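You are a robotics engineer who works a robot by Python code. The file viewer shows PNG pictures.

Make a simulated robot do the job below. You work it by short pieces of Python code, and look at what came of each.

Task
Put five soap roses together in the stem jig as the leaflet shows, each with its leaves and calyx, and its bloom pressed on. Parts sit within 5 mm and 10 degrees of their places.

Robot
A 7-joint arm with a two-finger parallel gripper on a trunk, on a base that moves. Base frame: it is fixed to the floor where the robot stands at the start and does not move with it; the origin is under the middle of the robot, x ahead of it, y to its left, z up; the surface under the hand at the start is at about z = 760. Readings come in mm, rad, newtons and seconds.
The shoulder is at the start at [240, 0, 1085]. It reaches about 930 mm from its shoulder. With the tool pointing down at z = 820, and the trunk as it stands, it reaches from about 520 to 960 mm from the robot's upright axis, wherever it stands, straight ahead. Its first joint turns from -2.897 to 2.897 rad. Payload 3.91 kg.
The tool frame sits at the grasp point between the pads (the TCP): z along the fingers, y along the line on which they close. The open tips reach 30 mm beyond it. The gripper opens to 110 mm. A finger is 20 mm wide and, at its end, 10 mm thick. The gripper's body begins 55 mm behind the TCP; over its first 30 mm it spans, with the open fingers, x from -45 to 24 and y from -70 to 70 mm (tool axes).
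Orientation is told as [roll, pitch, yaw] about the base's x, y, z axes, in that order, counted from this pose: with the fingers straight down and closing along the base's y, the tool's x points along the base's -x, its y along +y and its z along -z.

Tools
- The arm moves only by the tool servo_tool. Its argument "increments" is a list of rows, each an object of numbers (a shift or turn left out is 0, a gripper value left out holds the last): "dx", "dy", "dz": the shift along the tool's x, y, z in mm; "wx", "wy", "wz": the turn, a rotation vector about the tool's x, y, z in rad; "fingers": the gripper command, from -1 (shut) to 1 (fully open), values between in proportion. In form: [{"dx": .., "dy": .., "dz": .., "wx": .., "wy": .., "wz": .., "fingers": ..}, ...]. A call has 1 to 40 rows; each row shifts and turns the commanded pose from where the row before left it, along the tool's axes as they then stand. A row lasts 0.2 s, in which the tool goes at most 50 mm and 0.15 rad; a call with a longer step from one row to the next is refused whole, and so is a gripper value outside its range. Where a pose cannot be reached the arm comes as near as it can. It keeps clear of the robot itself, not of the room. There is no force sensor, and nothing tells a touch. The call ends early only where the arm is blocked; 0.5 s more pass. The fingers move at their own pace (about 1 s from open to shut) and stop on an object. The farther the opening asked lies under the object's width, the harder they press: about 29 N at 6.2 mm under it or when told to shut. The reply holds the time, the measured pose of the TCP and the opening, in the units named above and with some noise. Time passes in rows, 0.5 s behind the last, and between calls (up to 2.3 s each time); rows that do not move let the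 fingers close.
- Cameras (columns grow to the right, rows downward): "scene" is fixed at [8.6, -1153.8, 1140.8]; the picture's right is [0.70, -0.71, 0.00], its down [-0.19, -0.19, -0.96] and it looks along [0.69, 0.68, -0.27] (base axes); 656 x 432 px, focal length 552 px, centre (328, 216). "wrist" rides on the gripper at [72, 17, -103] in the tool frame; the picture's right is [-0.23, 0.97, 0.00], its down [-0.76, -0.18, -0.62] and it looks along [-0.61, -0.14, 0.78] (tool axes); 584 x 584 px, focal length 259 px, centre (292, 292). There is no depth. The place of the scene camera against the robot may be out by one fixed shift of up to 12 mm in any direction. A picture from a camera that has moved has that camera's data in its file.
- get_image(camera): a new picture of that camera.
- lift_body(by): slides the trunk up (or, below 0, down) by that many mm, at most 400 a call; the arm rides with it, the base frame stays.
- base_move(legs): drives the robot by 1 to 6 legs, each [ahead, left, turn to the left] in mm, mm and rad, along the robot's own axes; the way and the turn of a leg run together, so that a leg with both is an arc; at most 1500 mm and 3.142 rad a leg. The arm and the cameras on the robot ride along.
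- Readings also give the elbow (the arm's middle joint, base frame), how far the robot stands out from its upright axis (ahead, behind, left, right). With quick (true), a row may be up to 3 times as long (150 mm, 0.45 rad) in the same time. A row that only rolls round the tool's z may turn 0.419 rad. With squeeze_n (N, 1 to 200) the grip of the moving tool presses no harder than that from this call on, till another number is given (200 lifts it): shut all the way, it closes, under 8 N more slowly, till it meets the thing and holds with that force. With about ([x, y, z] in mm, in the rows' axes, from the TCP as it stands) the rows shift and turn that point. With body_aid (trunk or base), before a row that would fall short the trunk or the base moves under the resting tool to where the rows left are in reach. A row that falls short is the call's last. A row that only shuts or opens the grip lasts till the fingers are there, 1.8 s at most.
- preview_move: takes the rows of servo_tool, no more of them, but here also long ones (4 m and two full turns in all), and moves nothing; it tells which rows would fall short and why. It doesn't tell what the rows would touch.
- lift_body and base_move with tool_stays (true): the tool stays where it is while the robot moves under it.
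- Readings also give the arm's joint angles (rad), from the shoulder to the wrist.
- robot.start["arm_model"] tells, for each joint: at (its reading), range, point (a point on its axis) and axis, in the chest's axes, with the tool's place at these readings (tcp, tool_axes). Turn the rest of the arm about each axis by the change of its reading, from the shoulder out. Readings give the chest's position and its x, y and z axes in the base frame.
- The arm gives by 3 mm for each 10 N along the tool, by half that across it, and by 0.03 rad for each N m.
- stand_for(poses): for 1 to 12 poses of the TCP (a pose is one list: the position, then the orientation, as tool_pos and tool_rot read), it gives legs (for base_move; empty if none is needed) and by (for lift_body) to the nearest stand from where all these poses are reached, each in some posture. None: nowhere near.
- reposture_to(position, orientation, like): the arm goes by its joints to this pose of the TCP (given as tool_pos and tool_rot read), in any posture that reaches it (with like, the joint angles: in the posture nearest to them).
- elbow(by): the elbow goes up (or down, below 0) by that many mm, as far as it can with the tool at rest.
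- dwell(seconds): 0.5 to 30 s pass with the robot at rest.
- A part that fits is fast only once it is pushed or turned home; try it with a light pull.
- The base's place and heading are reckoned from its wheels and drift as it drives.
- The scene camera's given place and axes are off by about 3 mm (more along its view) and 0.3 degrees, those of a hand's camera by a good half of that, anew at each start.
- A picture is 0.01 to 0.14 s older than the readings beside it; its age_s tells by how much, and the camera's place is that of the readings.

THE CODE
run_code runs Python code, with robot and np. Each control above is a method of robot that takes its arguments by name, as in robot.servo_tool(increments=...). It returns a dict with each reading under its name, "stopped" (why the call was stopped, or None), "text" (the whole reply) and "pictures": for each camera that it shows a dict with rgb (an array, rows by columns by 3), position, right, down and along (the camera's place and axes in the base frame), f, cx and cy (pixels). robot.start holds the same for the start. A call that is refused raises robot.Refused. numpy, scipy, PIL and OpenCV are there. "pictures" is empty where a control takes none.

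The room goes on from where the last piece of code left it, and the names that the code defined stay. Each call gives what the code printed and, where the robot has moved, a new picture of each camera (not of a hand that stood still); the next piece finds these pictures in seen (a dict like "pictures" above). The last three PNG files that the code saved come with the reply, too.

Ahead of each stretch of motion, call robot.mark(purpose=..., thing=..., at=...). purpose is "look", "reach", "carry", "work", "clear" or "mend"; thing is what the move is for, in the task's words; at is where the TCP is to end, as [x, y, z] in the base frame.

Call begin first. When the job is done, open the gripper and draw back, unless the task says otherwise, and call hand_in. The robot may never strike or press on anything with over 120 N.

Request:
begin()

```text
The code runs in /workdir/runs/start0.
time_s: 0.0
tool_pos: [543.1, 18.7, 1133.2]
tool_rot: [0.0, 0.002, 0.0]
grip_width: 110.0
joint angles: [-1.251, 1.874, 0.934, 2.18, 0.932, 1.869, 2.012]
elbow: [375.1, 311.3, 1213.3]
trunk travel left (down, up): [-600.0, 82.0]
robot x, y, heading: [-1.4, 0.3, 0.004]
stands out: [591.0, 340.0, 377.0, 340.0]
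chest position: [139.6, 1.4, 1085.2]
chest axes: [[1.0, 0.0, 0.0], [0.0, 1.0, 0.0], [0.0, 0.0, 1.0]]
at 0 s; pictures: scene, wrist
```

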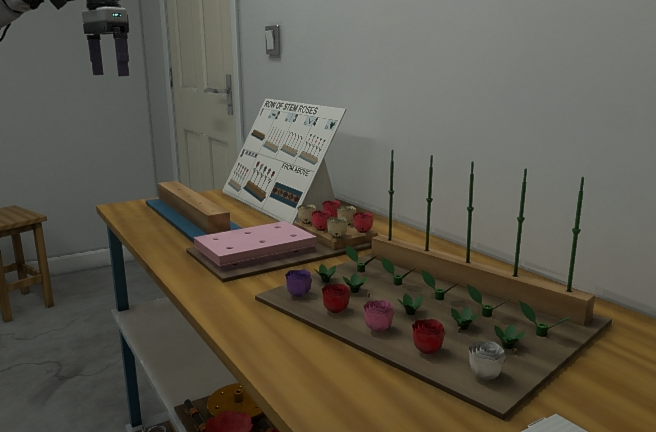

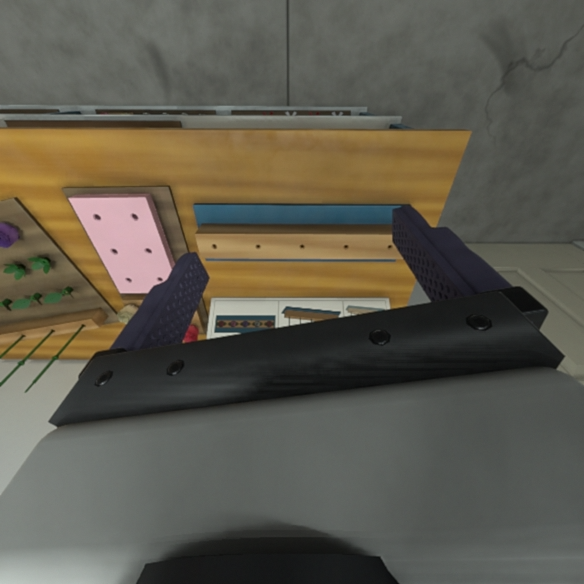

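```python
import numpy as np, cv2
from PIL import Image
S=robot.start
print(S.keys())
print(S['arm_model'])
for k,p in S['pictures'].items():
    print(k,{a:b for a,b in p.items() if a!='rgb'})
def crop(p,box,sc,name):
    im=Image.fromarray(p['rgb'] if isinstance(p,dict) else p).crop(box)
    im=im.resize((int(im.width*sc),int(im.height*sc)),Image.BICUBIC)
    im.save(name); return im
crop(S['pictures']['scene'],(210,85,360,235),7,'a.png')
crop(S['pictures']['scene'],(240,130,640,430),3,'b.png')
crop(S['pictures']['wrist'],(0,160,440,400),3,'c.png')
```

```text
dict_keys(['stopped', 'text', 'time_s', 'tool_pos', 'tool_rot', 'grip_width', 'joint angles', 'elbow', 'trunk travel left (down, up)', 'robot x, y, heading', 'stands out', 'chest position', 'chest axes', 'pictures', 'arm_model'])
{'at': [-1.2514, 1.87396, 0.93393, 2.18061, 0.93218, 1.86942, 2.01219], 'range': [[-2.86234, 2.86234], [-1.15192, 2.16421], [-2.56563, 2.56563], [0.03491, 2.56563], [-2.86234, 2.86234], [-2.00713, 2.00713], [-3.00197, 3.00197]], 'point': [[100.0, 0.0, 100.0], [100.0, 0.0, 0.0], [132.4, 97.9, 32.2], [232.8, 311.4, 127.5], [302.8, 229.5, 181.5], [402.8, 18.0, 253.5], [402.8, 18.0, 183.5]], 'axis': [[0.0, 0.0, -1.0], [0.9494, -0.314, 0.0], [0.2997, 0.9061, 0.2985], [0.64, 0.0411, -0.7673], [0.4083, -0.8641, 0.2943], [0.9041, 0.4273, 0.0001], [0.0002, 0.0, -1.0]], 'slides': [False, False, False, False, False, False, False], 'tcp': [402.8, 18.0, 48.5], 'tool_axes': [[-1.0, -0.0001, -0.0002], [-0.0001, 1.0, 0.0], [0.0002, 0.0, -1.0]]}
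scene {'position': array([    8.6, -1153.8,  1140.8]), 'right': array([ 0.702 , -0.7121,  0.    ]), 'down': array([-0.1909, -0.1882, -0.9634]), 'along': array([ 0.6861,  0.6763, -0.2681]), 'f': 552.5, 'cx': 328.0, 'cy': 216.0, 'age_s': 0.103}
wrist {'position': array([ 468.7,   34.3, 1238.3]), 'right': array([ 0.2264,  0.9741, -0.0019]), 'down': array([ 0.7627, -0.1761,  0.6222]), 'along': array([ 0.6057, -0.1422, -0.7829]), 'f': 259.0, 'cx': 292.0, 'cy': 292.0, 'age_s': 0.091}
at 0 s; pictures: a.png, b.png, c.png
```

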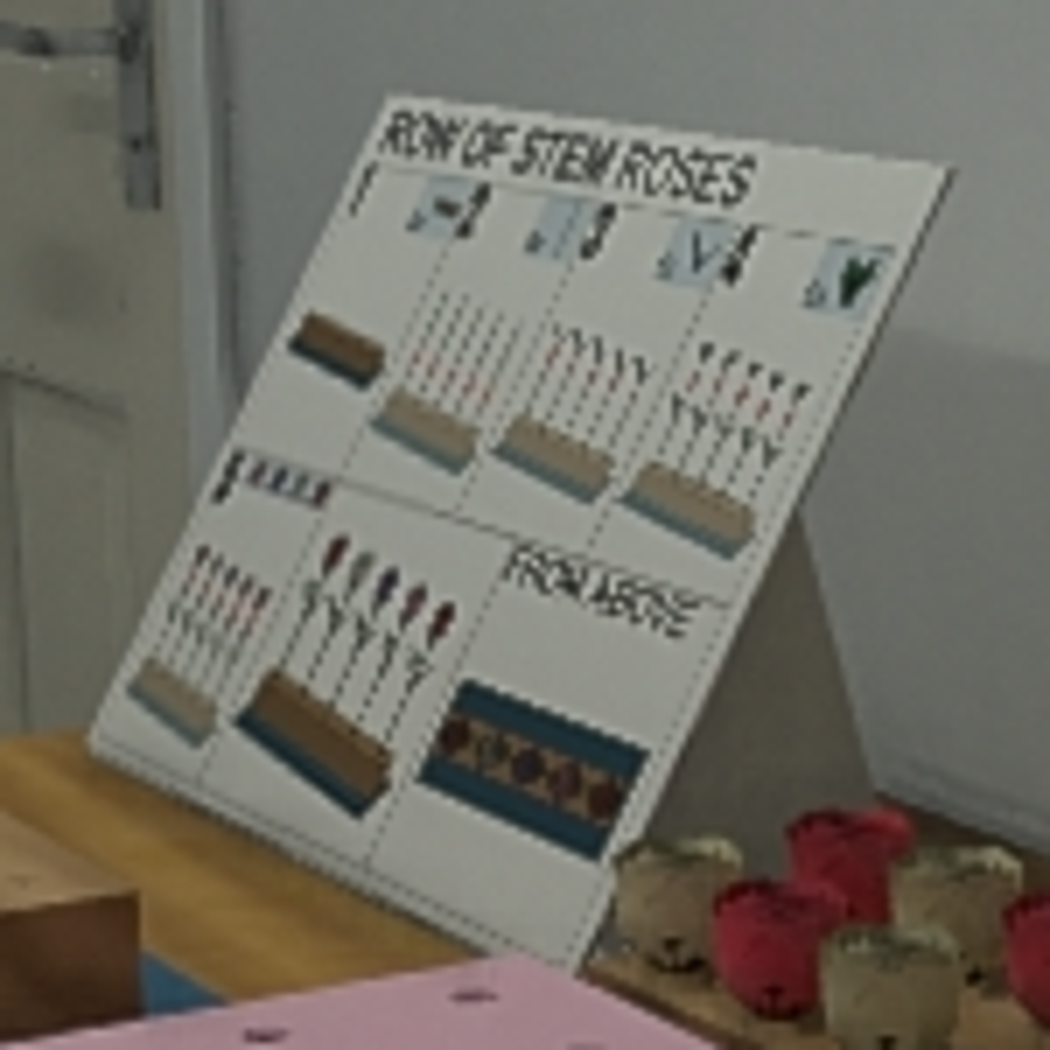

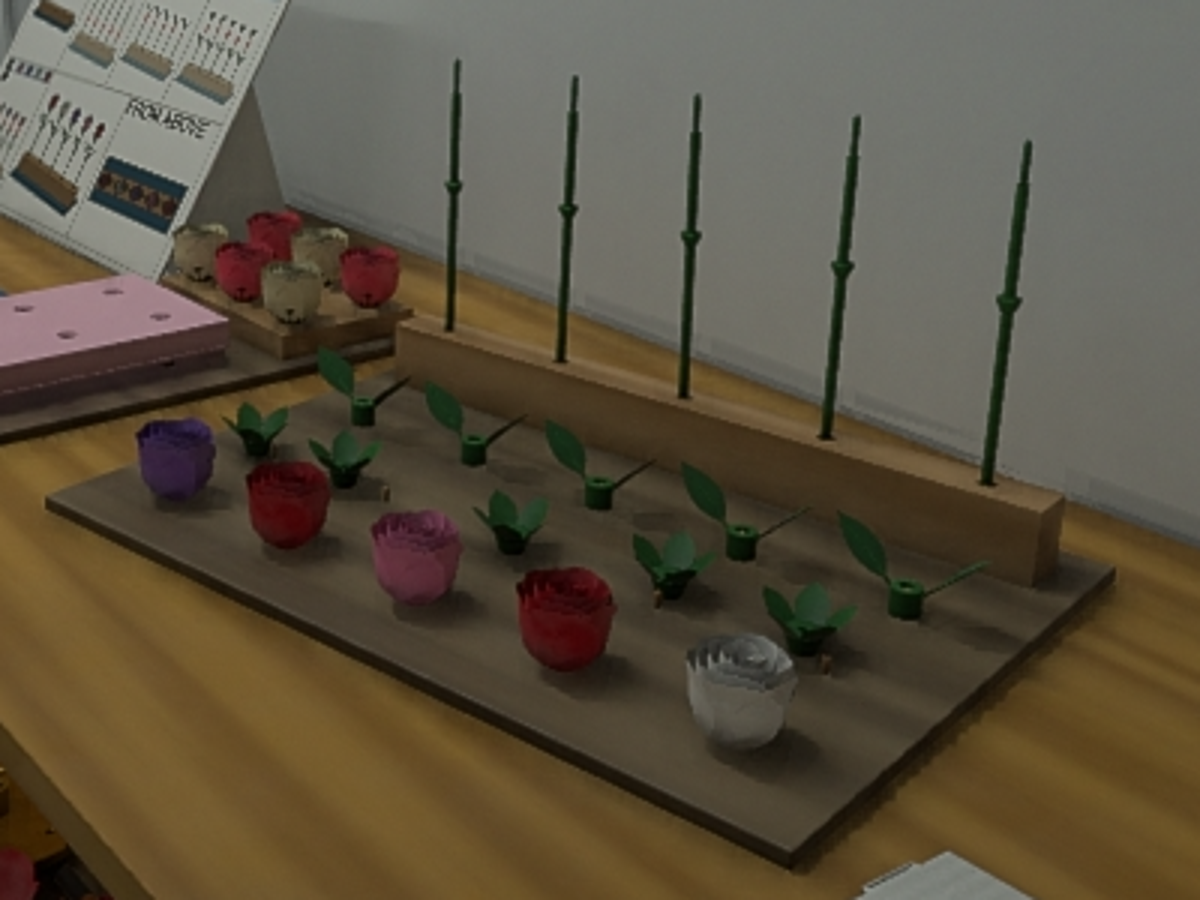

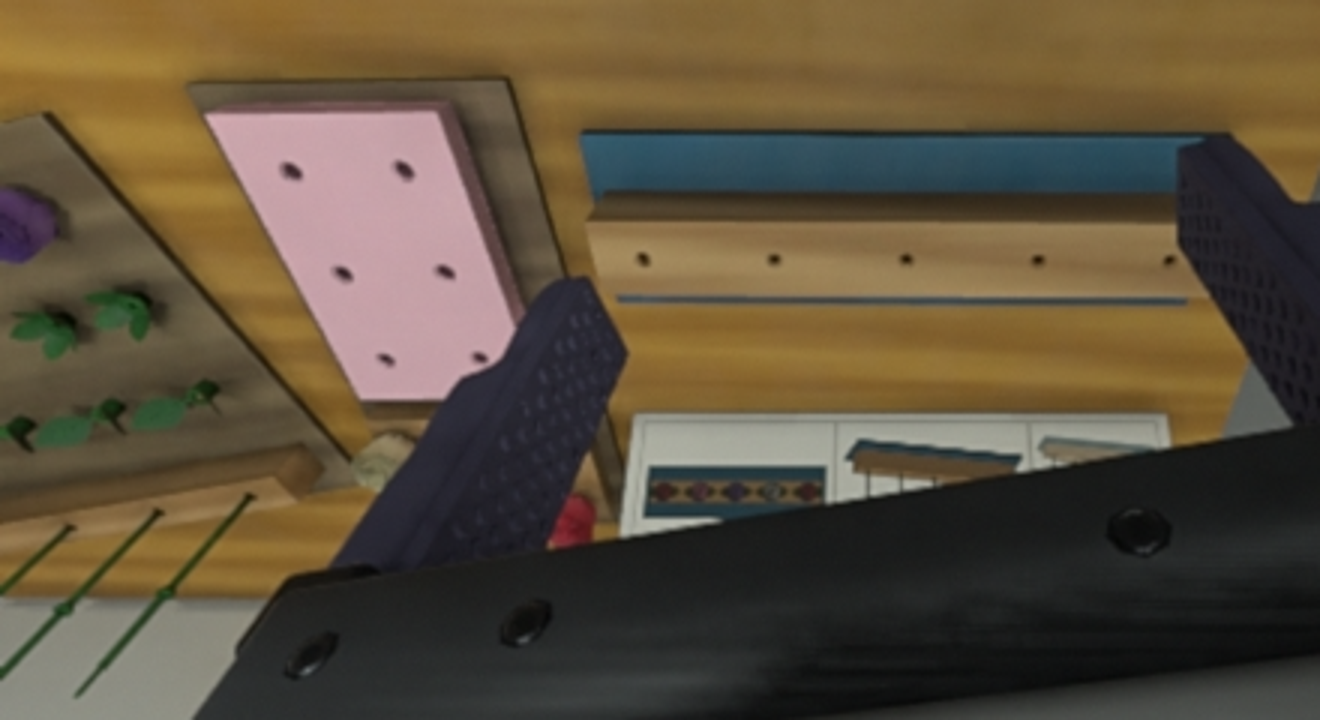

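```python
def ray(p,u,v):
    d=np.array(p['along'])+np.array(p['right'])*(u-p['cx'])/p['f']+np.array(p['down'])*(v-p['cy'])/p['f']
    return np.array(p['position'],float),d/np.linalg.norm(d)
def bp(p,u,v,z):
    o,d=ray(p,u,v); return o+d*(z-o[2])/d[2]
def proj(p,X):
    X=np.array(X,float)-p['position']
    a=X@p['along']
    return np.stack([p['cx']+p['f']*(X@p['right'])/a,p['cy']+p['f']*(X@p['down'])/a],-1)
def tri(obs):
    A=np.zeros((3,3));b=np.zeros(3)
    for p,u,v in obs:
        o,d=ray(p,u,v);M=np.eye(3)-np.outer(d,d);A+=M;b+=M@o
    X=np.linalg.solve(A,b)
    return X,[np.round(proj(p,X)-[u,v],1) for p,u,v in obs]
np.set_printoptions(precision=1,suppress=True,linewidth=160)
sc=S['pictures']['scene'];wr=S['pictures']['wrist']
def avg(cam,n=8):
    ims=[]
    for i in range(n):
        r=robot.get_image(camera=cam); p=r['pictures'][cam]; ims.append(p['rgb'].astype(float))
    q=dict(p); q['rgb']=np.clip(np.mean(ims,0),0,255).astype(np.uint8); q['f32']=np.mean(ims,0)
    return q
sc0=avg('scene',12); wr0=avg('wrist',8)
print(wr0['position'],wr0['right'])
def grid(p,box,s,name,step=10,gain=1.0,pts=None):
    rgb=p['rgb'] if isinstance(p,dict) else p
    im=np.array(Image.fromarray(rgb).crop(box).resize((int((box[2]-box[0])*s),int((box[3]-box[1])*s)),Image.BICUBIC))
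    im=np.clip(im.astype(float)*gain,0,255).astype(np.uint8).copy()
    for u in range((box[0]//step+1)*step,box[2],step):
        x=int((u-box[0]+0.5)*s); cv2.line(im,(x,0),(x,8),(255,255,0),1); cv2.putText(im,str(u),(x-12,20),0,0.35,(255,255,0),1)
    for v in range((box[1]//step+1)*step,box[3],step):
        y=int((v-box[1]+0.5)*s); cv2.line(im,(0,y),(8,y),(255,255,0),1); cv2.putText(im,str(v),(10,y+4),0,0.35,(255,255,0),1)
    if pts is not None:
        for u,v in pts:
            x=int(round((u-box[0]+0.5)*s));y=int(round((v-box[1]+0.5)*s)); cv2.drawMarker(im,(x,y),(0,255,255),cv2.MARKER_CROSS,9,1)
    Image.fromarray(im).save(name)
grid(sc0,(215,90,355,230),8,'a.png',gain=1.3)
grid(sc0,(270,230,570,400),5,'b.png',gain=1.6)
grid(sc0,(130,140,400,290),5,'c.png',gain=1.4)
```

```text
[ 468.7   34.3 1238.3] [ 0.2  1.  -0. ]
at 0 s; pictures: a.png, b.png, c.png
```

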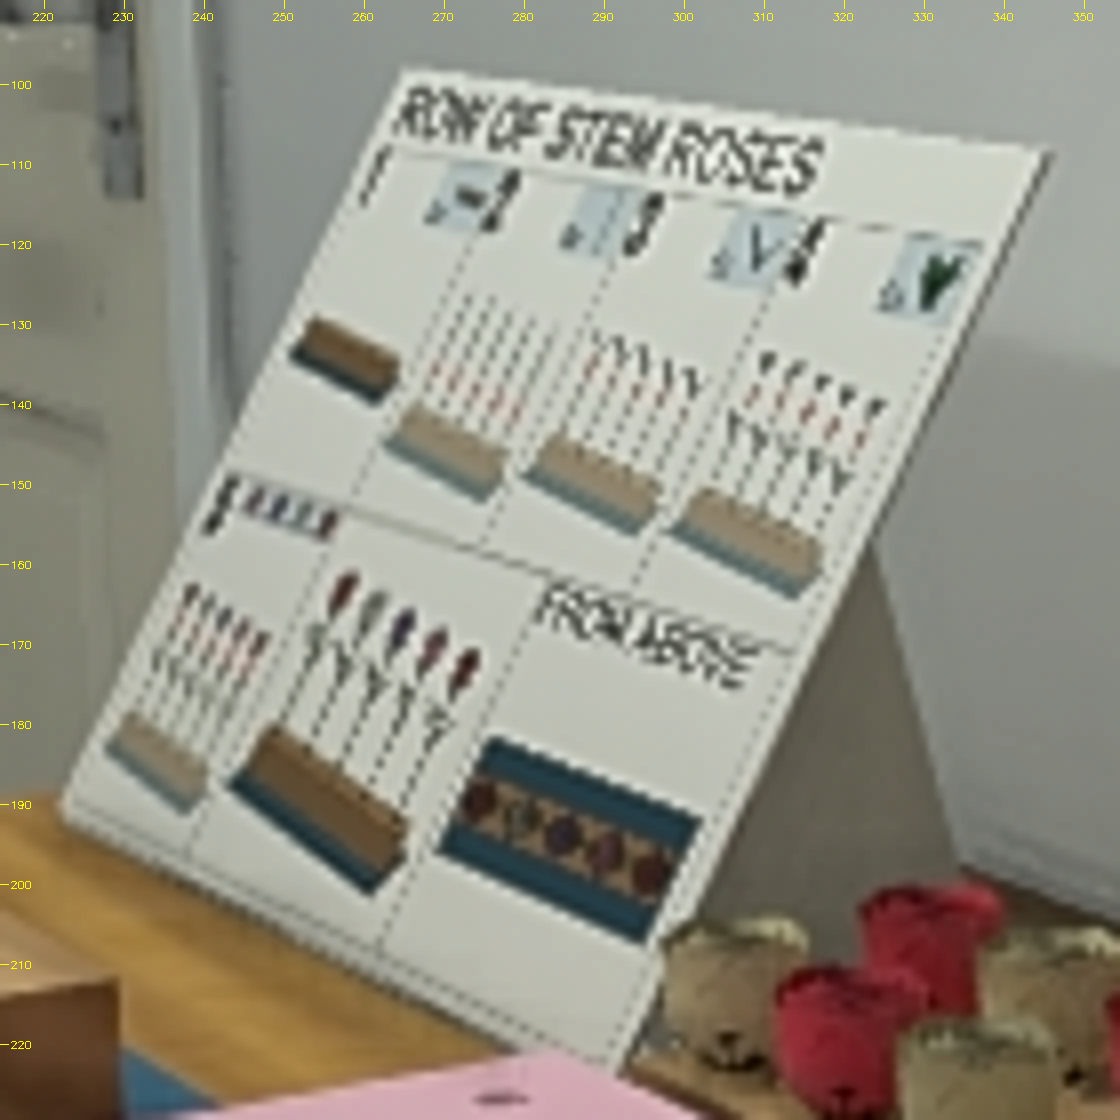

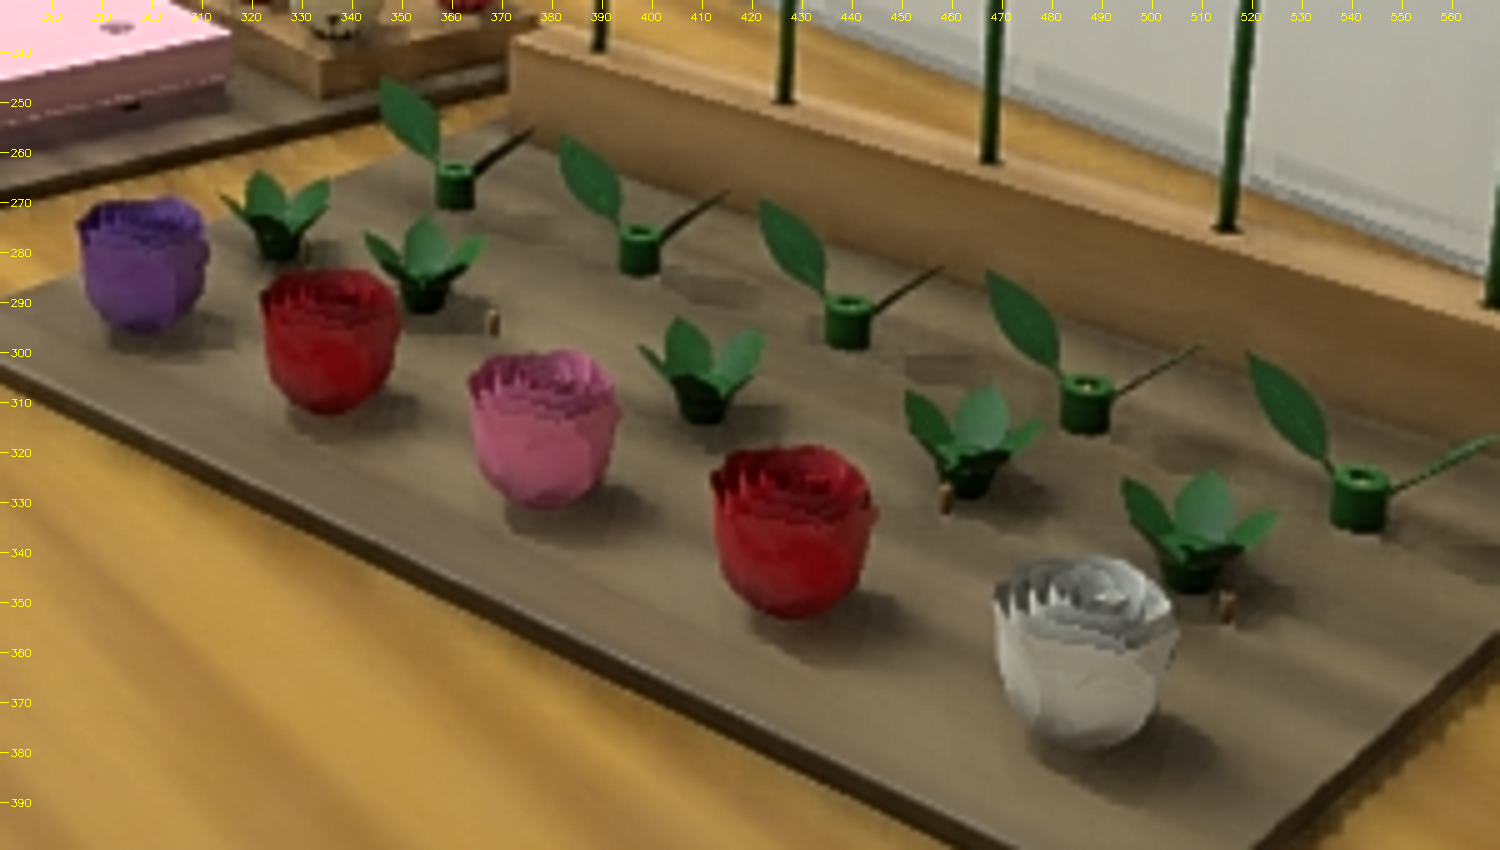

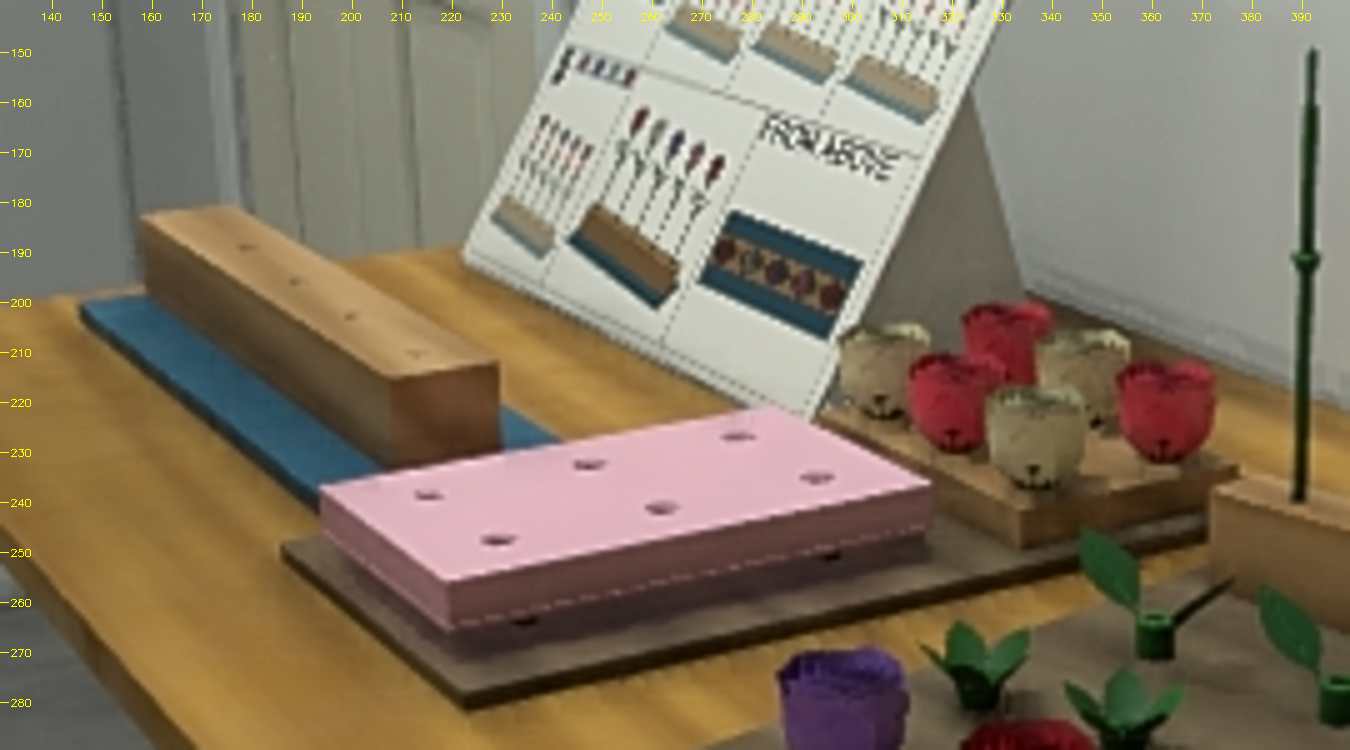

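```python
grid(wr0,(180,190,420,340),6,'a.png',gain=1.2)
grid(wr0,(0,180,200,400),6,'b.png',gain=1.4)
grid(sc0,(370,135,620,335),6,'c.png',gain=1.5)
```

```text
at 0 s; pictures: a.png, b.png, c.png
```

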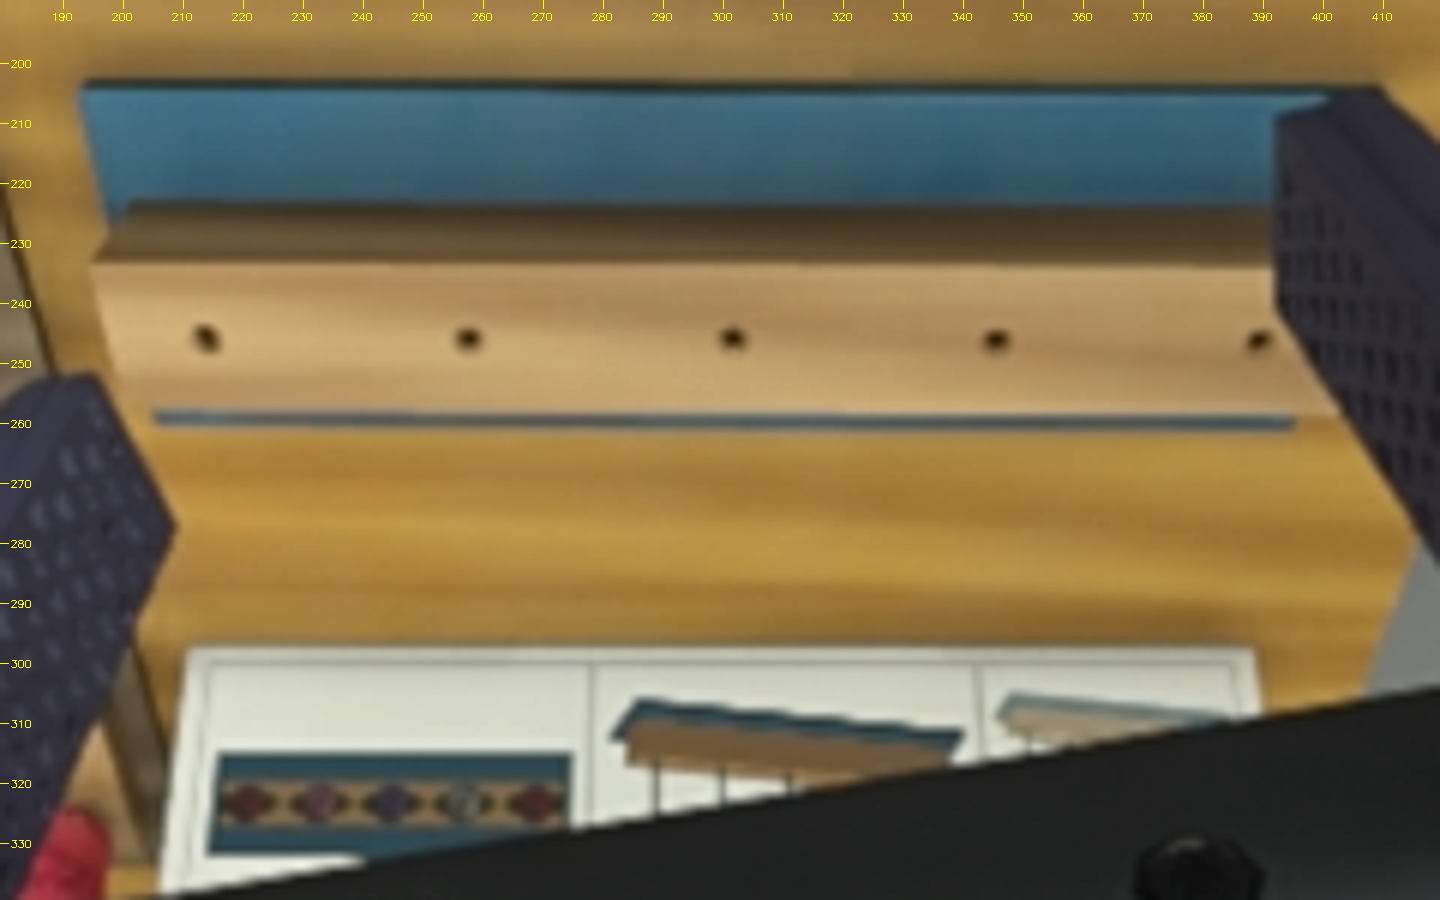

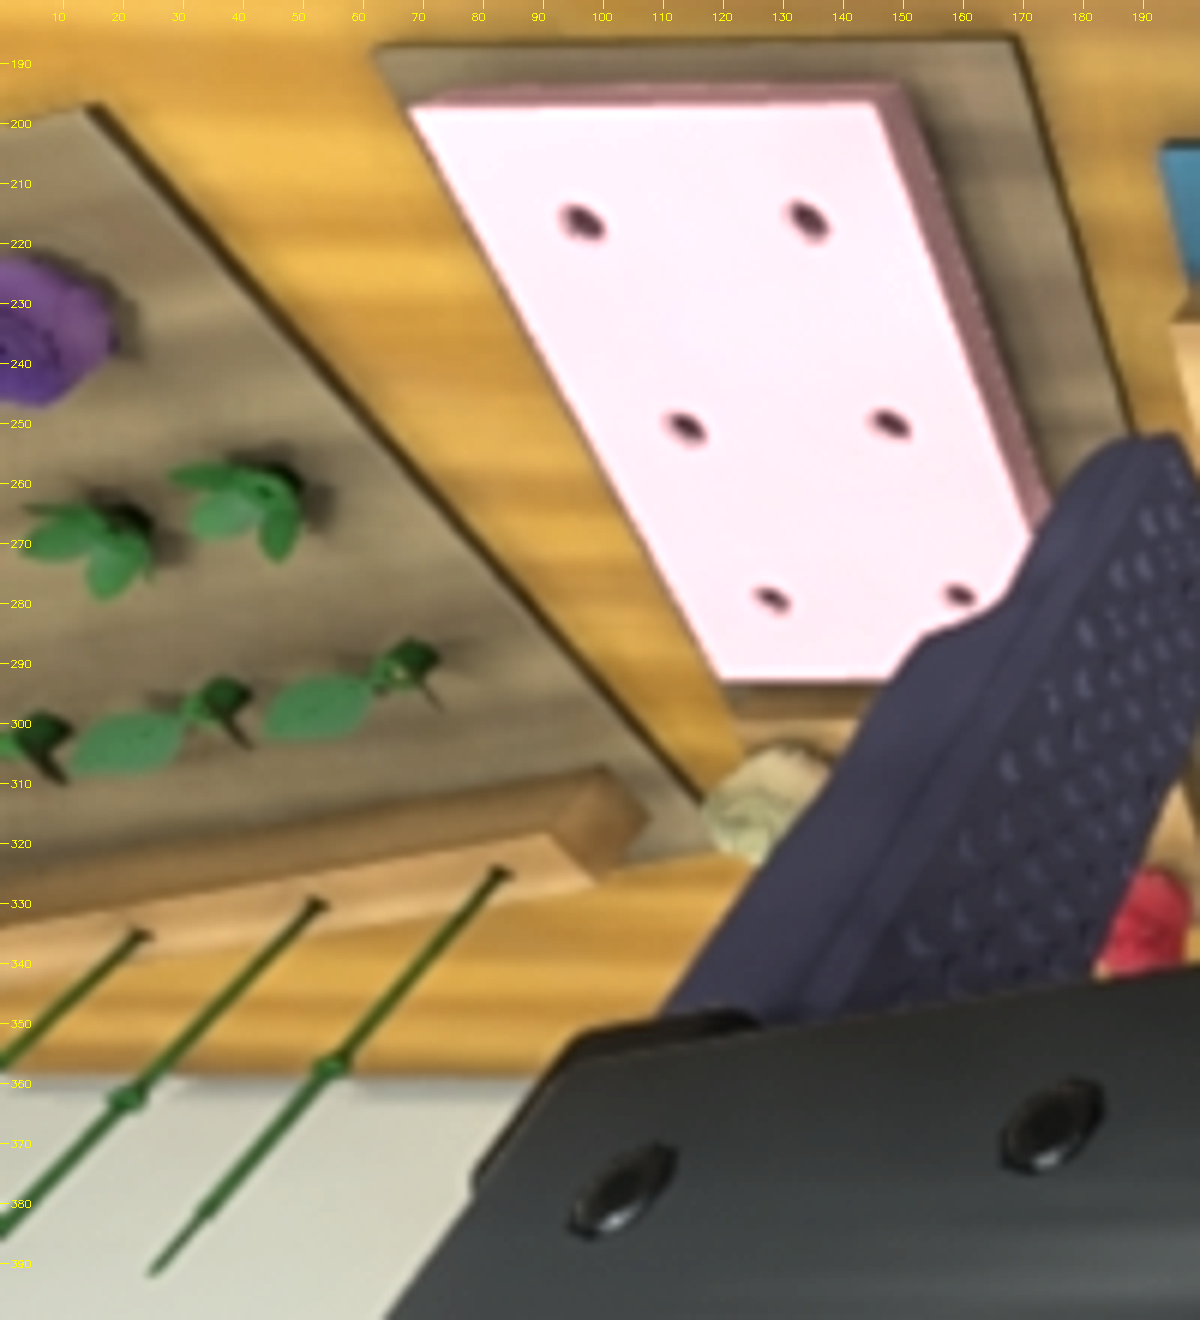

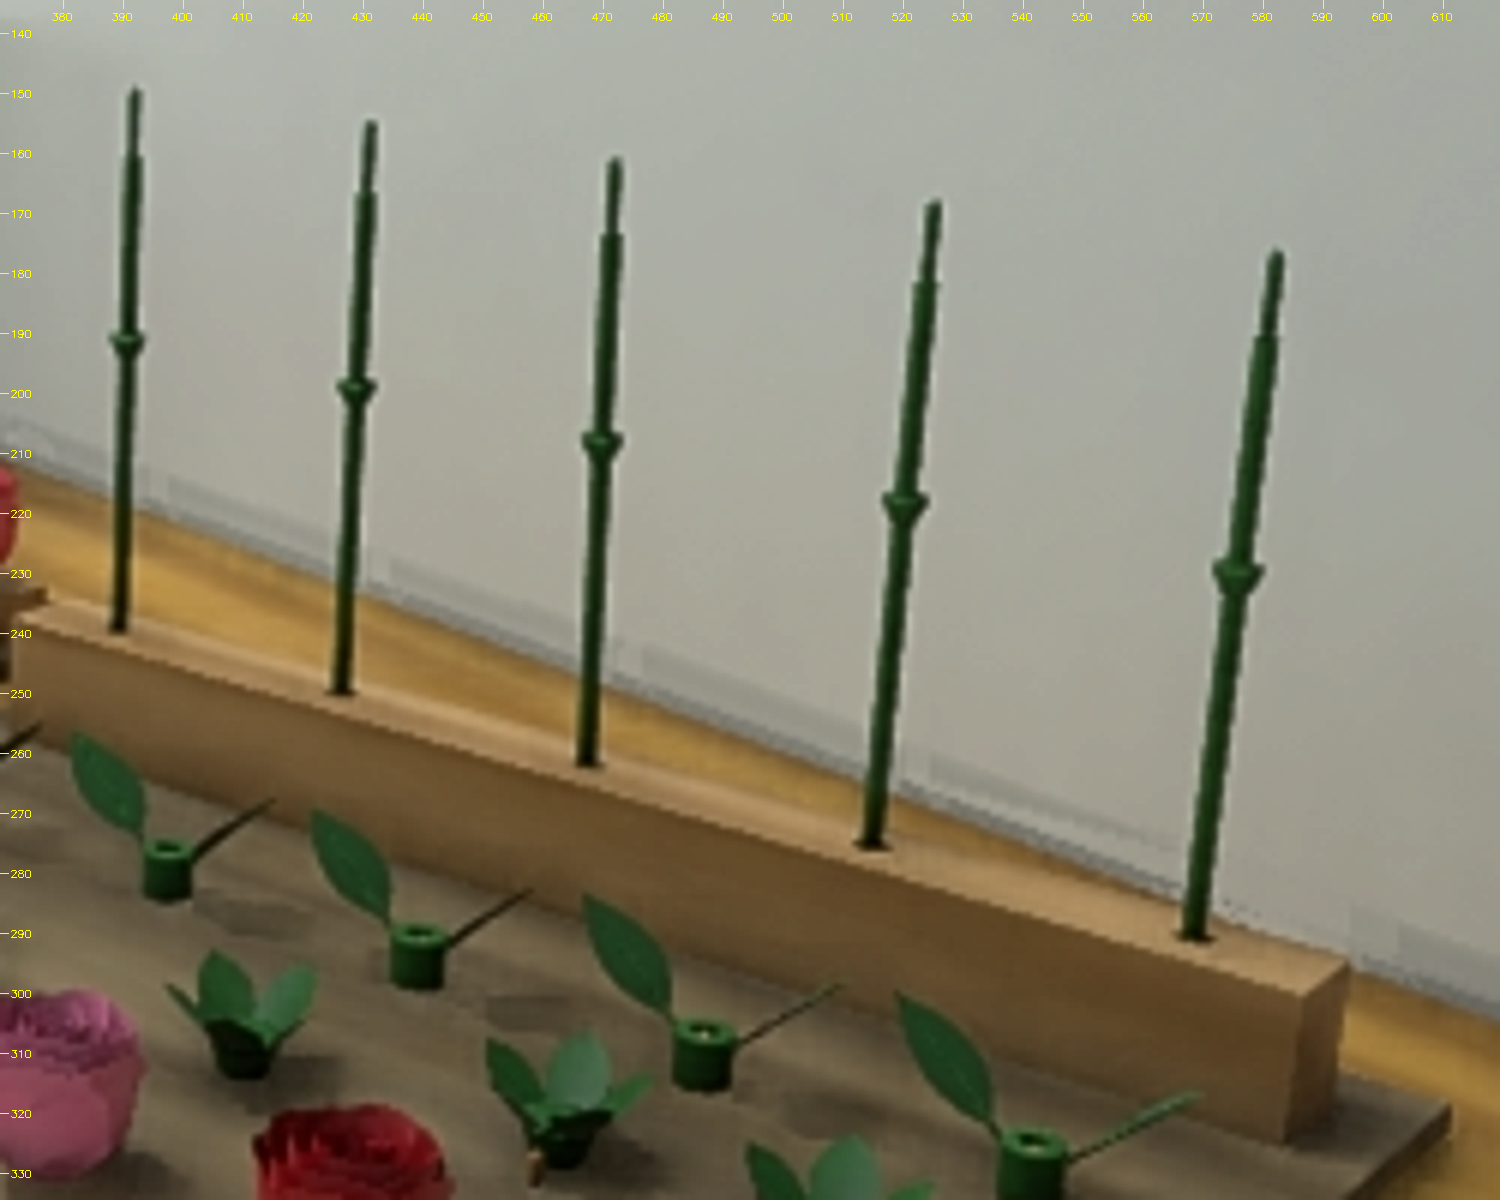

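```python
def ray(p,u,v):
    d=np.array(p['along'])+np.array(p['right'])*(u+.5-p['cx'])/p['f']+np.array(p['down'])*(v+.5-p['cy'])/p['f']
    return np.array(p['position'],float),d/np.linalg.norm(d)
def proj(p,X):
    X=np.array(X,float)-p['position']
    a=X@p['along']
    return np.stack([p['cx']-.5+p['f']*(X@p['right'])/a,p['cy']-.5+p['f']*(X@p['down'])/a],-1)
C={'p1':((215.3,238.4),(134.2,216)),'p2':((229.2,247.3),(96.7,216.3)),'p3':((247.4,232.3),(147.8,250)),'p4':((262,241),(113.8,250.7)),'p5':((277,226.6),(159.5,278.7)),'p6':((293,234.9),(128.2,279.2)),
'j1':((213,210.3),(213.9,245.8)),'j2':((199.7,202.6),(257.7,245.9)),'j3':((188.8,195.6),(301.7,245.9)),'j4':((179.2,188.9),(345.6,246.1)),
's1b':((389.3,239.6),(83,325)),'s1c':((390.7,191.3),(54.7,357.2)),'s1t':((392.2,149),(24.5,392)),'s2b':((426.4,249.7),(52.5,330.3)),'s2c':((428.8,199),(20.8,362.5)),'s3b':((467.5,262),(23,335.3)),
'l1':((360.6,263.5),(66,291.5)),'traycorner':((254.5,296),(14.5,197))}
for k,(a,b) in C.items():
    print(k,*tri([(sc0,*a),(wr0,*b)]))
```

```text
p1 [ 583.  -274.8  806.4] [array([-1.9,  1.2]), array([-0.1,  2.6])]
p2 [ 569.2 -339.2  806.4] [array([-2.2,  1.5]), array([-0.1,  2.9])]
p3 [ 649.  -290.1  806.6] [array([-2. ,  1.6]), array([-0.4,  2.7])]
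p4 [ 635.4 -354.2  806.4] [array([-1.9,  1.6]), array([-0.3,  2.5])]
p5 [ 714.8 -304.6  807. ] [array([-1.9,  1.9]), array([-0.5,  2.6])]
p6 [ 701.6 -369.2  806.2] [array([-1.9,  2. ]), array([-0.5,  2.6])]
j1 [ 660.1 -154.9  825.5] [array([-1.8,  1.3]), array([-0.3,  2.6])]
j2 [676.8 -77.6 826.6] [array([-1.5,  1. ]), array([-0.3,  2.2])]
j3 [695.   -1.1 826.9] [array([-1.6,  1. ]), array([-0.4,  2.6])]
j4 [713.4  74.9 828.1] [array([-1.9,  1.1]), array([-0.6,  3.1])]
s1b [ 788.5 -543.7  816.2] [array([-1.5,  2.1]), array([-0.7,  2. ])]
s1c [ 788.1 -544.1  908.6] [array([-1.3,  2.4]), array([-1.2,  2.4])]
s1t [ 788.4 -544.8  986.1] [array([-1.1,  2.6]), array([-1.7,  2.8])]
s2b [ 787.5 -627.7  816.6] [array([-1.6,  2.3]), array([-0.9,  2. ])]
s2c [ 787.1 -628.1  908.8] [array([-1.4,  2.6]), array([-1.4,  2.4])]
s3b [ 785.8 -711.4  816.2] [array([-1.4,  2.2]), array([-0.9,  1.8])]
l1 [ 709.  -541.7  789.1] [array([-1.9,  2.3]), array([-0.7,  2.3])]
traycorner [ 511.8 -486.6  772.8] [array([-2.2,  1.5]), array([0. , 2.5])]
at 0 s; pictures: none, as the robot has not moved
```

```python
for uv in [(0,128),(200,128.5),(470,130.5)]: print('edge',bp(wr0,*uv,760))
for uv in [(97,207),(200,320),(290,431)]: print('edge sc',bp(sc0,*uv,766))
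for uv in [(0,113),(200,114),(400,116),(0,106),(366,107)]: print('shelf',bp(wr0,*uv,450),bp(wr0,*uv,200))
for uv in [(213.9,245.8),(257.7,245.9),(301.7,245.9),(345.6,246.1),(389.5,246.2)]: print('hole',bp(wr0,*uv,820),bp(wr0,*uv,815))
for uv in [(389.3,239.6),(426.4,249.7),(467.5,262),(515,275.4),(568.6,290.7)]: print('stem',bp(sc0,uv[0]-1.6,uv[1]+2.2,816))
for uv in [(360.6,270),(397.5,283),(439.3,297.5),(486.7,314.5),(541.5,334)]: print('leaf',bp(sc0,uv[0]-1.6,uv[1]+2.2,773))
for uv in [(325,279.5),(354.4,290),(410,312),(463.5,327),(507.5,346)]: print('calyx',bp(sc0,uv[0]-1.6,uv[1]+2.2,773))
for uv in [(298.5,294),(335.5,310),(379,328),(428.5,350),(487,376)]: print('bloom',bp(sc0,uv[0]-1.6,uv[1]+2.2,778))
poses=[[783,-879,1050,0,0,0],[783,-879,960,0,0,0],[730,155,1060,0,0,-0.22],[730,155,930,0,0,1.35],[709,-877,800,0,0,1.57],[570,-540,800,0,0,0],[570,-877,800,0,0,0],[660,-155,930,0,0,1.35]]
r=robot.stand_for(poses=poses);print(r['text'])
```

```text
edge [ 415.5 -425.2  760. ]
edge [ 487.3 -118.7  760. ]
edge [586.2 295.1 760. ]
edge sc [594.8 290.9 766. ]
edge sc [ 414.8 -483.8  766. ]
edge sc [ 336.9 -774.7  766. ]
shelf [ 354.8 -693.8  450. ] [ 318.7 -924.7  200. ]
shelf [ 470.7 -204.2  450. ] [ 471.3 -279.8  200. ]
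shelf [588.9 286.2 450. ] [627.  366.1 200. ]
shelf [ 343.1 -680.7  450. ] [ 303.3 -907.5  200. ]
shelf [550.6 203.6 450. ] [576.6 257.3 200. ]
hole [ 657.8 -154.7  820. ] [ 660.1 -156.9  815. ]
hole [675.9 -77.4 820. ] [678.3 -78.8 815. ]
hole [693.8   0.2 820. ] [696.5  -0.2 815. ]
hole [712.1  77.5 820. ] [715.  78. 815.]
hole [730.2 154.8 820. ] [733.4 156.3 815. ]
stem [ 788.1 -543.7  816. ]
stem [ 789.5 -626.3  816. ]
stem [ 786.2 -710.9  816. ]
stem [ 786.  -795.2  816. ]
stem [ 785.1 -878.8  816. ]
leaf [ 716.7 -536.   773. ]
leaf [ 715.6 -621.   773. ]
leaf [ 715.1 -705.6  773. ]
leaf [ 713.  -790.8  773. ]
leaf [ 711.3 -876.   773. ]
calyx [ 639.6 -521.8  773. ]
calyx [ 641.7 -588.6  773. ]
calyx [ 639.2 -703.9  773. ]
calyx [ 653.4 -787.6  773. ]
calyx [ 647.  -858.4  773. ]
bloom [ 558.2 -543.   778. ]
bloom [ 557.6 -626.2  778. ]
bloom [ 558.8 -709.8  778. ]
bloom [ 556.7 -794.5  778. ]
bloom [ 554.6 -879.4  778. ]
legs: None
by: None
at 0 s; pictures: scene, wrist
```

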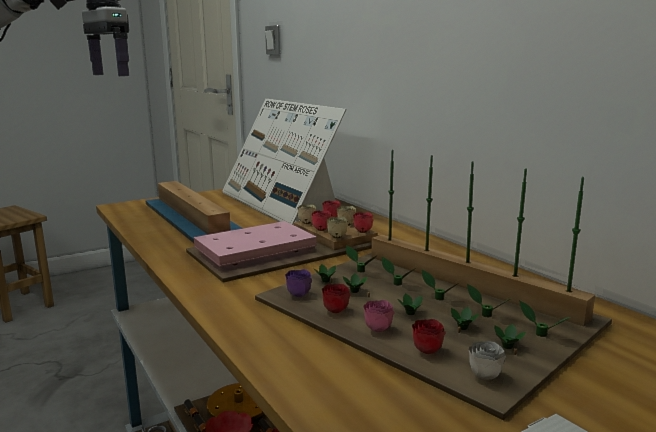

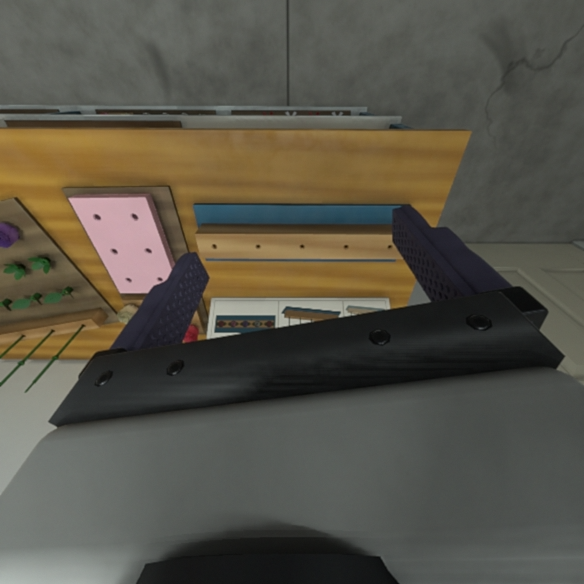

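```python
from scipy.spatial.transform import Rotation as Rot
th=-np.radians(13.3); nX=np.array([np.cos(th),np.sin(th)]); nY=np.array([-np.sin(th),np.cos(th)])
for X in [950,1000,1030,1060,1090,1120,1150,1200,1250]:
    P=X*nX+(-100)*nY
    r=robot.stand_for(poses=[[P[0],P[1],900,0,0,0]])
    print(X,r.get('legs'),r.get('by'))
for poses in ([[783,-879,1030,0,0,0],[658,-155,1030,0,0,0]],[[783,-879,1030,0,0,0],[694,0,1030,0,0,0]],[[783,-879,1030,0,0,0],[712,77,1030,0,0,0]],[[711,-877,800,0,0,1.57],[730,155,1030,0,0,0]],[[783,-879,1030,0.2,-0.2,0],[730,155,1030,0,0,0]]):
    r=robot.stand_for(poses=poses); print(poses,r.get('legs'),r.get('by'))
```

```text
950 [[150.0, 0.0, 0.0], [0.0, 0.0, -0.262]] 0.0
1000 [[150.0, 0.0, 0.0], [0.0, 0.0, -0.262]] 0.0
1030 [[150.0, 0.0, 0.0], [0.0, 0.0, -0.262]] 0.0
1060 [[150.0, 0.0, 0.0], [0.0, 0.0, -0.262]] 0.0
1090 None None
1120 None None
1150 None None
1200 None None
1250 None None
[[783, -879, 1030, 0, 0, 0], [658, -155, 1030, 0, 0, 0]] [[0.0, -525.0, 0.0]] 0.0
[[783, -879, 1030, 0, 0, 0], [694, 0, 1030, 0, 0, 0]] None None
[[783, -879, 1030, 0, 0, 0], [712, 77, 1030, 0, 0, 0]] None None
[[711, -877, 800, 0, 0, 1.57], [730, 155, 1030, 0, 0, 0]] [[75.0, -300.0, 0.0], [0.0, 0.0, -0.262]] 0.0
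[[783, -879, 1030, 0.2, -0.2, 0], [730, 155, 1030, 0, 0, 0]] None None
at 0 s; pictures: scene, wrist
```

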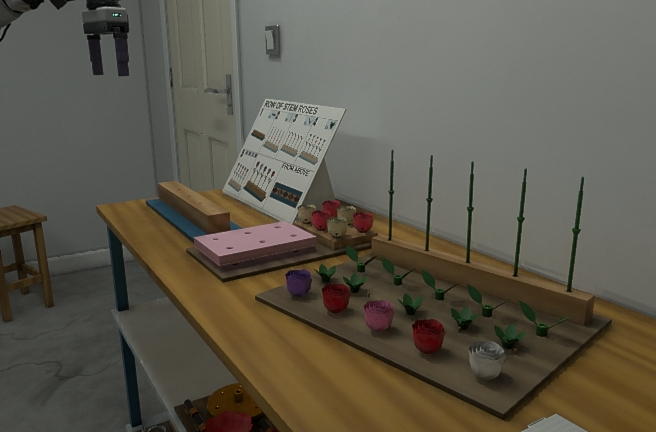

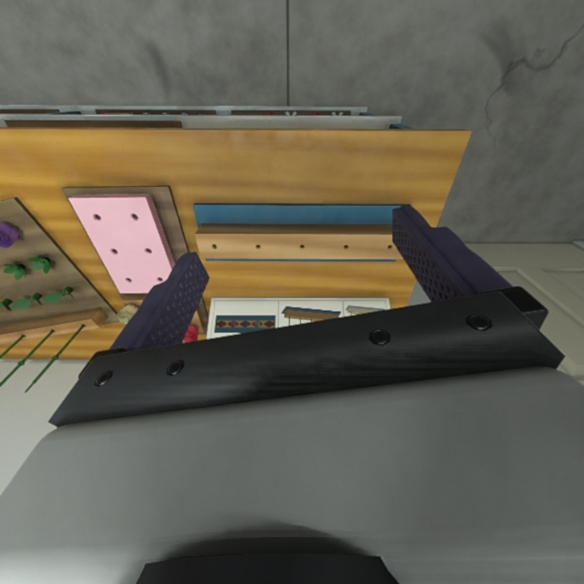

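```python
from scipy.optimize import least_squares
AM=S['arm_model']; q0=np.array(AM['at']); AP=np.array(AM['point']); AA=np.array(AM['axis']); AA/=np.linalg.norm(AA,axis=1)[:,None]; QR=np.array(AM['range'])
def fk(q):
    R=np.eye(3);t=np.zeros(3);el=None
    for i in range(7):
        Ri=Rot.from_rotvec(AA[i]*(q[i]-q0[i])).as_matrix()
        if i==3: el=R@AP[3]+t
        t=t+R@(AP[i]-Ri@AP[i]); R=R@Ri
    return R@np.array(AM['tcp'])+t, R@np.array(AM['tool_axes']).T, el
R0=np.diag([-1.,1,-1])
def Rrpy(rpy): return Rot.from_euler('xyz',rpy).as_matrix()@R0
def Ryt(yaw,tilt=0): return Rot.from_euler('z',yaw).as_matrix()@Rot.from_euler('y',-tilt).as_matrix()@R0
def ik(P,R,base,qs):
    Rb=Rot.from_euler('z',base[2]).as_matrix(); c=np.array([base[0],base[1],1085])+Rb@[140,0,0]
    p=Rb.T@(np.array(P)-c); Rr=Rb.T@R
    def f(q):
        a,B,_=fk(q); return np.r_[a-p,200*Rot.from_matrix(B@Rr.T).as_rotvec(),0.5*(q-qs)]
    s=least_squares(f,qs,bounds=(QR[:,0],QR[:,1])); return s.x,np.linalg.norm(s.fun[:6]),Rb@fk(s.x)[2]+c
b=130*nX-270*nY; base=[b[0],b[1],th]; print(base)
np.set_printoptions(precision=2)
for nm,P,R in [('stem5',[785,-879,1010],Ryt(-.7,.3)),('stem4',[786,-795,1010],Ryt(-.3)),('stem1',[786,-544,1010],Ryt(0)),('h5',[730,155,1030],Ryt(0)),('h1',[658,-155,1030],Ryt(-.2)),
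   ('leaf5+',[711,-877,800],Ryt(1.57)),('leaf5-',[711,-877,800],Ryt(-1.57)),('leaf1+',[711,-540,800],Ryt(1.57)),('leaf1-',[711,-540,800],Ryt(-1.57)),('h5+',[730,155,1030],Ryt(1.34)),('h5-',[730,155,1030],Ryt(-1.8)),('h1+',[658,-155,1030],Ryt(1.34)),('h1-',[658,-155,1030],Ryt(-1.8)),('bloom1',[558,-543,800],Ryt(0)),('bloom5',[555,-880,800],Ryt(0))]:
    q,e,el=ik(P,R,base,q0); print(nm,q,round(e,1),el)
for i in range(4):
    r=robot.get_image(camera='wrist'); print(r['pictures']['wrist']['position'],r['pictures']['wrist']['along'].round(4).tolist(),r.get('tool_pos'),r.get('tool_rot'),r['time_s'] if 'time_s' in r else None)
print(r['text'])
```

```text
[np.float64(64.39982442023327), np.float64(-292.6647614842674), np.float64(-0.23212879051524585)]
stem5 [0.12 1.75 1.53 0.96 1.62 1.47 2.52] 0.0 [ 617.75 -503.44 1151.32]
stem4 [0.03 1.75 1.5  0.94 1.47 1.74 2.23] 0.0 [ 629.99 -474.71 1152.33]
stem1 [-0.69  1.77  1.42  1.64  1.36  1.7   1.93] 0.0 [ 629.01 -222.79 1159.99]
h5 [-1.71  1.75  1.43  1.31  1.57  1.66  3.  ] 79.5 [ 365.12    0.53 1155.45]
h1 [-1.72  1.61  1.18  2.05  1.35  1.9   2.74] 0.0 [ 359.16    7.62 1112.18]
leaf5+ [0.21 1.45 1.59 0.92 1.66 1.48 0.2 ] 0.0 [ 605.67 -532.66 1039.86]
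leaf5- [0.13 1.6  1.84 1.19 1.57 1.28 3.  ] 43.0 [ 621.96 -508.79 1085.02]
leaf1+ [-0.79  1.32  1.61  1.95  1.82  1.62  0.18] 0.0 [ 611.93 -192.2   995.26]
leaf1- [-0.6   1.97  2.1   2.06  1.57  0.94  3.  ] 34.0 [ 624.7  -254.74 1209.23]
h5+ [-1.55  1.77  1.47  0.89  1.48  1.77  2.21] 0.0 [ 420.19  -15.53 1158.96]
h5- [-1.58  2.16  2.57  1.06  2.86 -1.15  2.92] 145.5 [ 386.77  -45.03 1261.81]
h1+ [-1.79  1.79  1.29  2.05  1.24  1.71  1.26] 0.0 [ 337.15    0.56 1174.01]
h1- [-1.51  1.64  1.16  2.4   1.4   2.01  3.  ] 213.0 [ 433.28  -14.53 1122.83]
bloom1 [-0.81  1.38  1.76  2.37  1.83  1.58  1.32] 0.0 [ 612.76 -185.48 1011.55]
bloom5 [0.18 1.44 1.62 1.4  1.69 1.5  1.32] 0.0 [ 610.13 -523.75 1035.13]
[ 468.7   34.3 1238.3] [0.6057, -0.1422, -0.7829] None None None
[ 468.7   34.3 1238.3] [0.6057, -0.1422, -0.7829] None None None
[ 468.7   34.3 1238.3] [0.6057, -0.1422, -0.7829] None None None
[ 468.7   34.3 1238.3] [0.6057, -0.1422, -0.7829] None None None
taken
at 0 s; pictures: none, as the robot has not moved
```

```python
PICS={'sc0':sc0,'wr0':wr0}; LOG=[S]
wr0['T']=(np.array(S['tool_pos']),Rrpy(S['tool_rot']))
robot.mark(purpose='reach',thing='stem',at=[788,-544,965])
r=robot.base_move(legs=[[0,0,-0.236],[126,-270,0]])
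print(r['text']); LOG.append(r)
```

```text
time_s: 3.8
tool_pos: [595.7, -395.7, 1134.1]
tool_rot: [0.001, 0.001, -0.231]
grip_width: 110.0
joint angles: [-1.251, 1.874, 0.934, 2.18, 0.932, 1.869, 2.012]
elbow: [497.3, -71.6, 1210.9]
trunk travel left (down, up): [-600.0, 82.0]
robot x, y, heading: [60.4, -287.7, -0.231]
stands out: [591.0, 340.0, 377.0, 340.0]
chest position: [200.3, -322.0, 1085.6]
chest axes: [[0.9737, -0.2279, -0.0002], [0.2279, 0.9737, 0.0001], [0.0002, -0.0001, 1.0]]
at 4 s; pictures: scene, wrist
```

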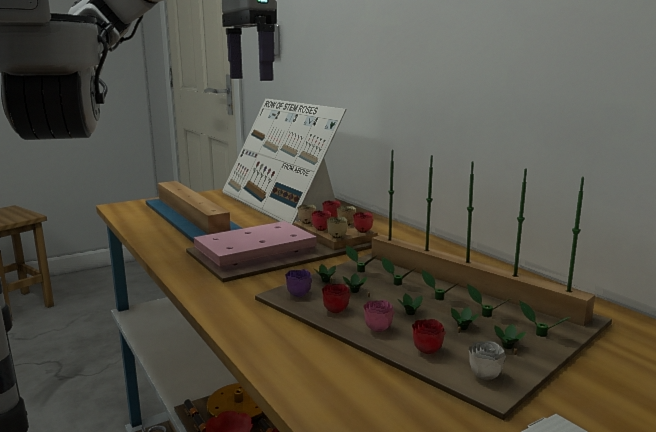

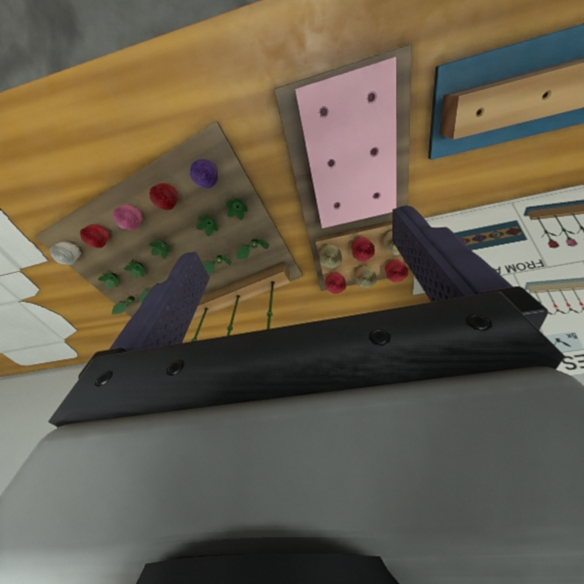

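```python
def snap(name,r,n=6,scene=False):
    w=avg('wrist',n); w['T']=(np.array(r['tool_pos'],float),Rrpy(r['tool_rot'])); w['q']=np.array(r['joint angles']); w['grip']=r['grip_width']; PICS[name]=w
    if scene:
        s=avg('scene',n); s['T']=w['T']; PICS[name+'s']=s
    P,R=w['T']; 
    return w
w1=snap('w1',r,8,True)
for w in (wr0,w1):
    P,R=w['T']; print(R.T@(w['position']-P), (R.T@np.stack([w['right'],w['down'],w['along']],1)).T.round(4).tolist())
grid(w1,(30,110,310,350),5,'a.png',gain=1.3)
im=Image.fromarray(w1['rgb']).crop((404,180,584,390)).rotate(180).resize((1080,1260),Image.BICUBIC); im.save('b.png')
grid(w1,(290,40,584,240),5,'c.png',gain=1.1)
```

```text
[  74.61   15.6  -104.95] [[-0.2264, 0.9741, 0.0014], [-0.7615, -0.1761, -0.6237], [-0.6073, -0.1422, 0.7817]]
[  72.51   17.08 -103.51] [[-0.2247, 0.9744, 0.001], [-0.7614, -0.175, -0.6242], [-0.6081, -0.1411, 0.7812]]
at 4 s; pictures: a.png, b.png, c.png
```

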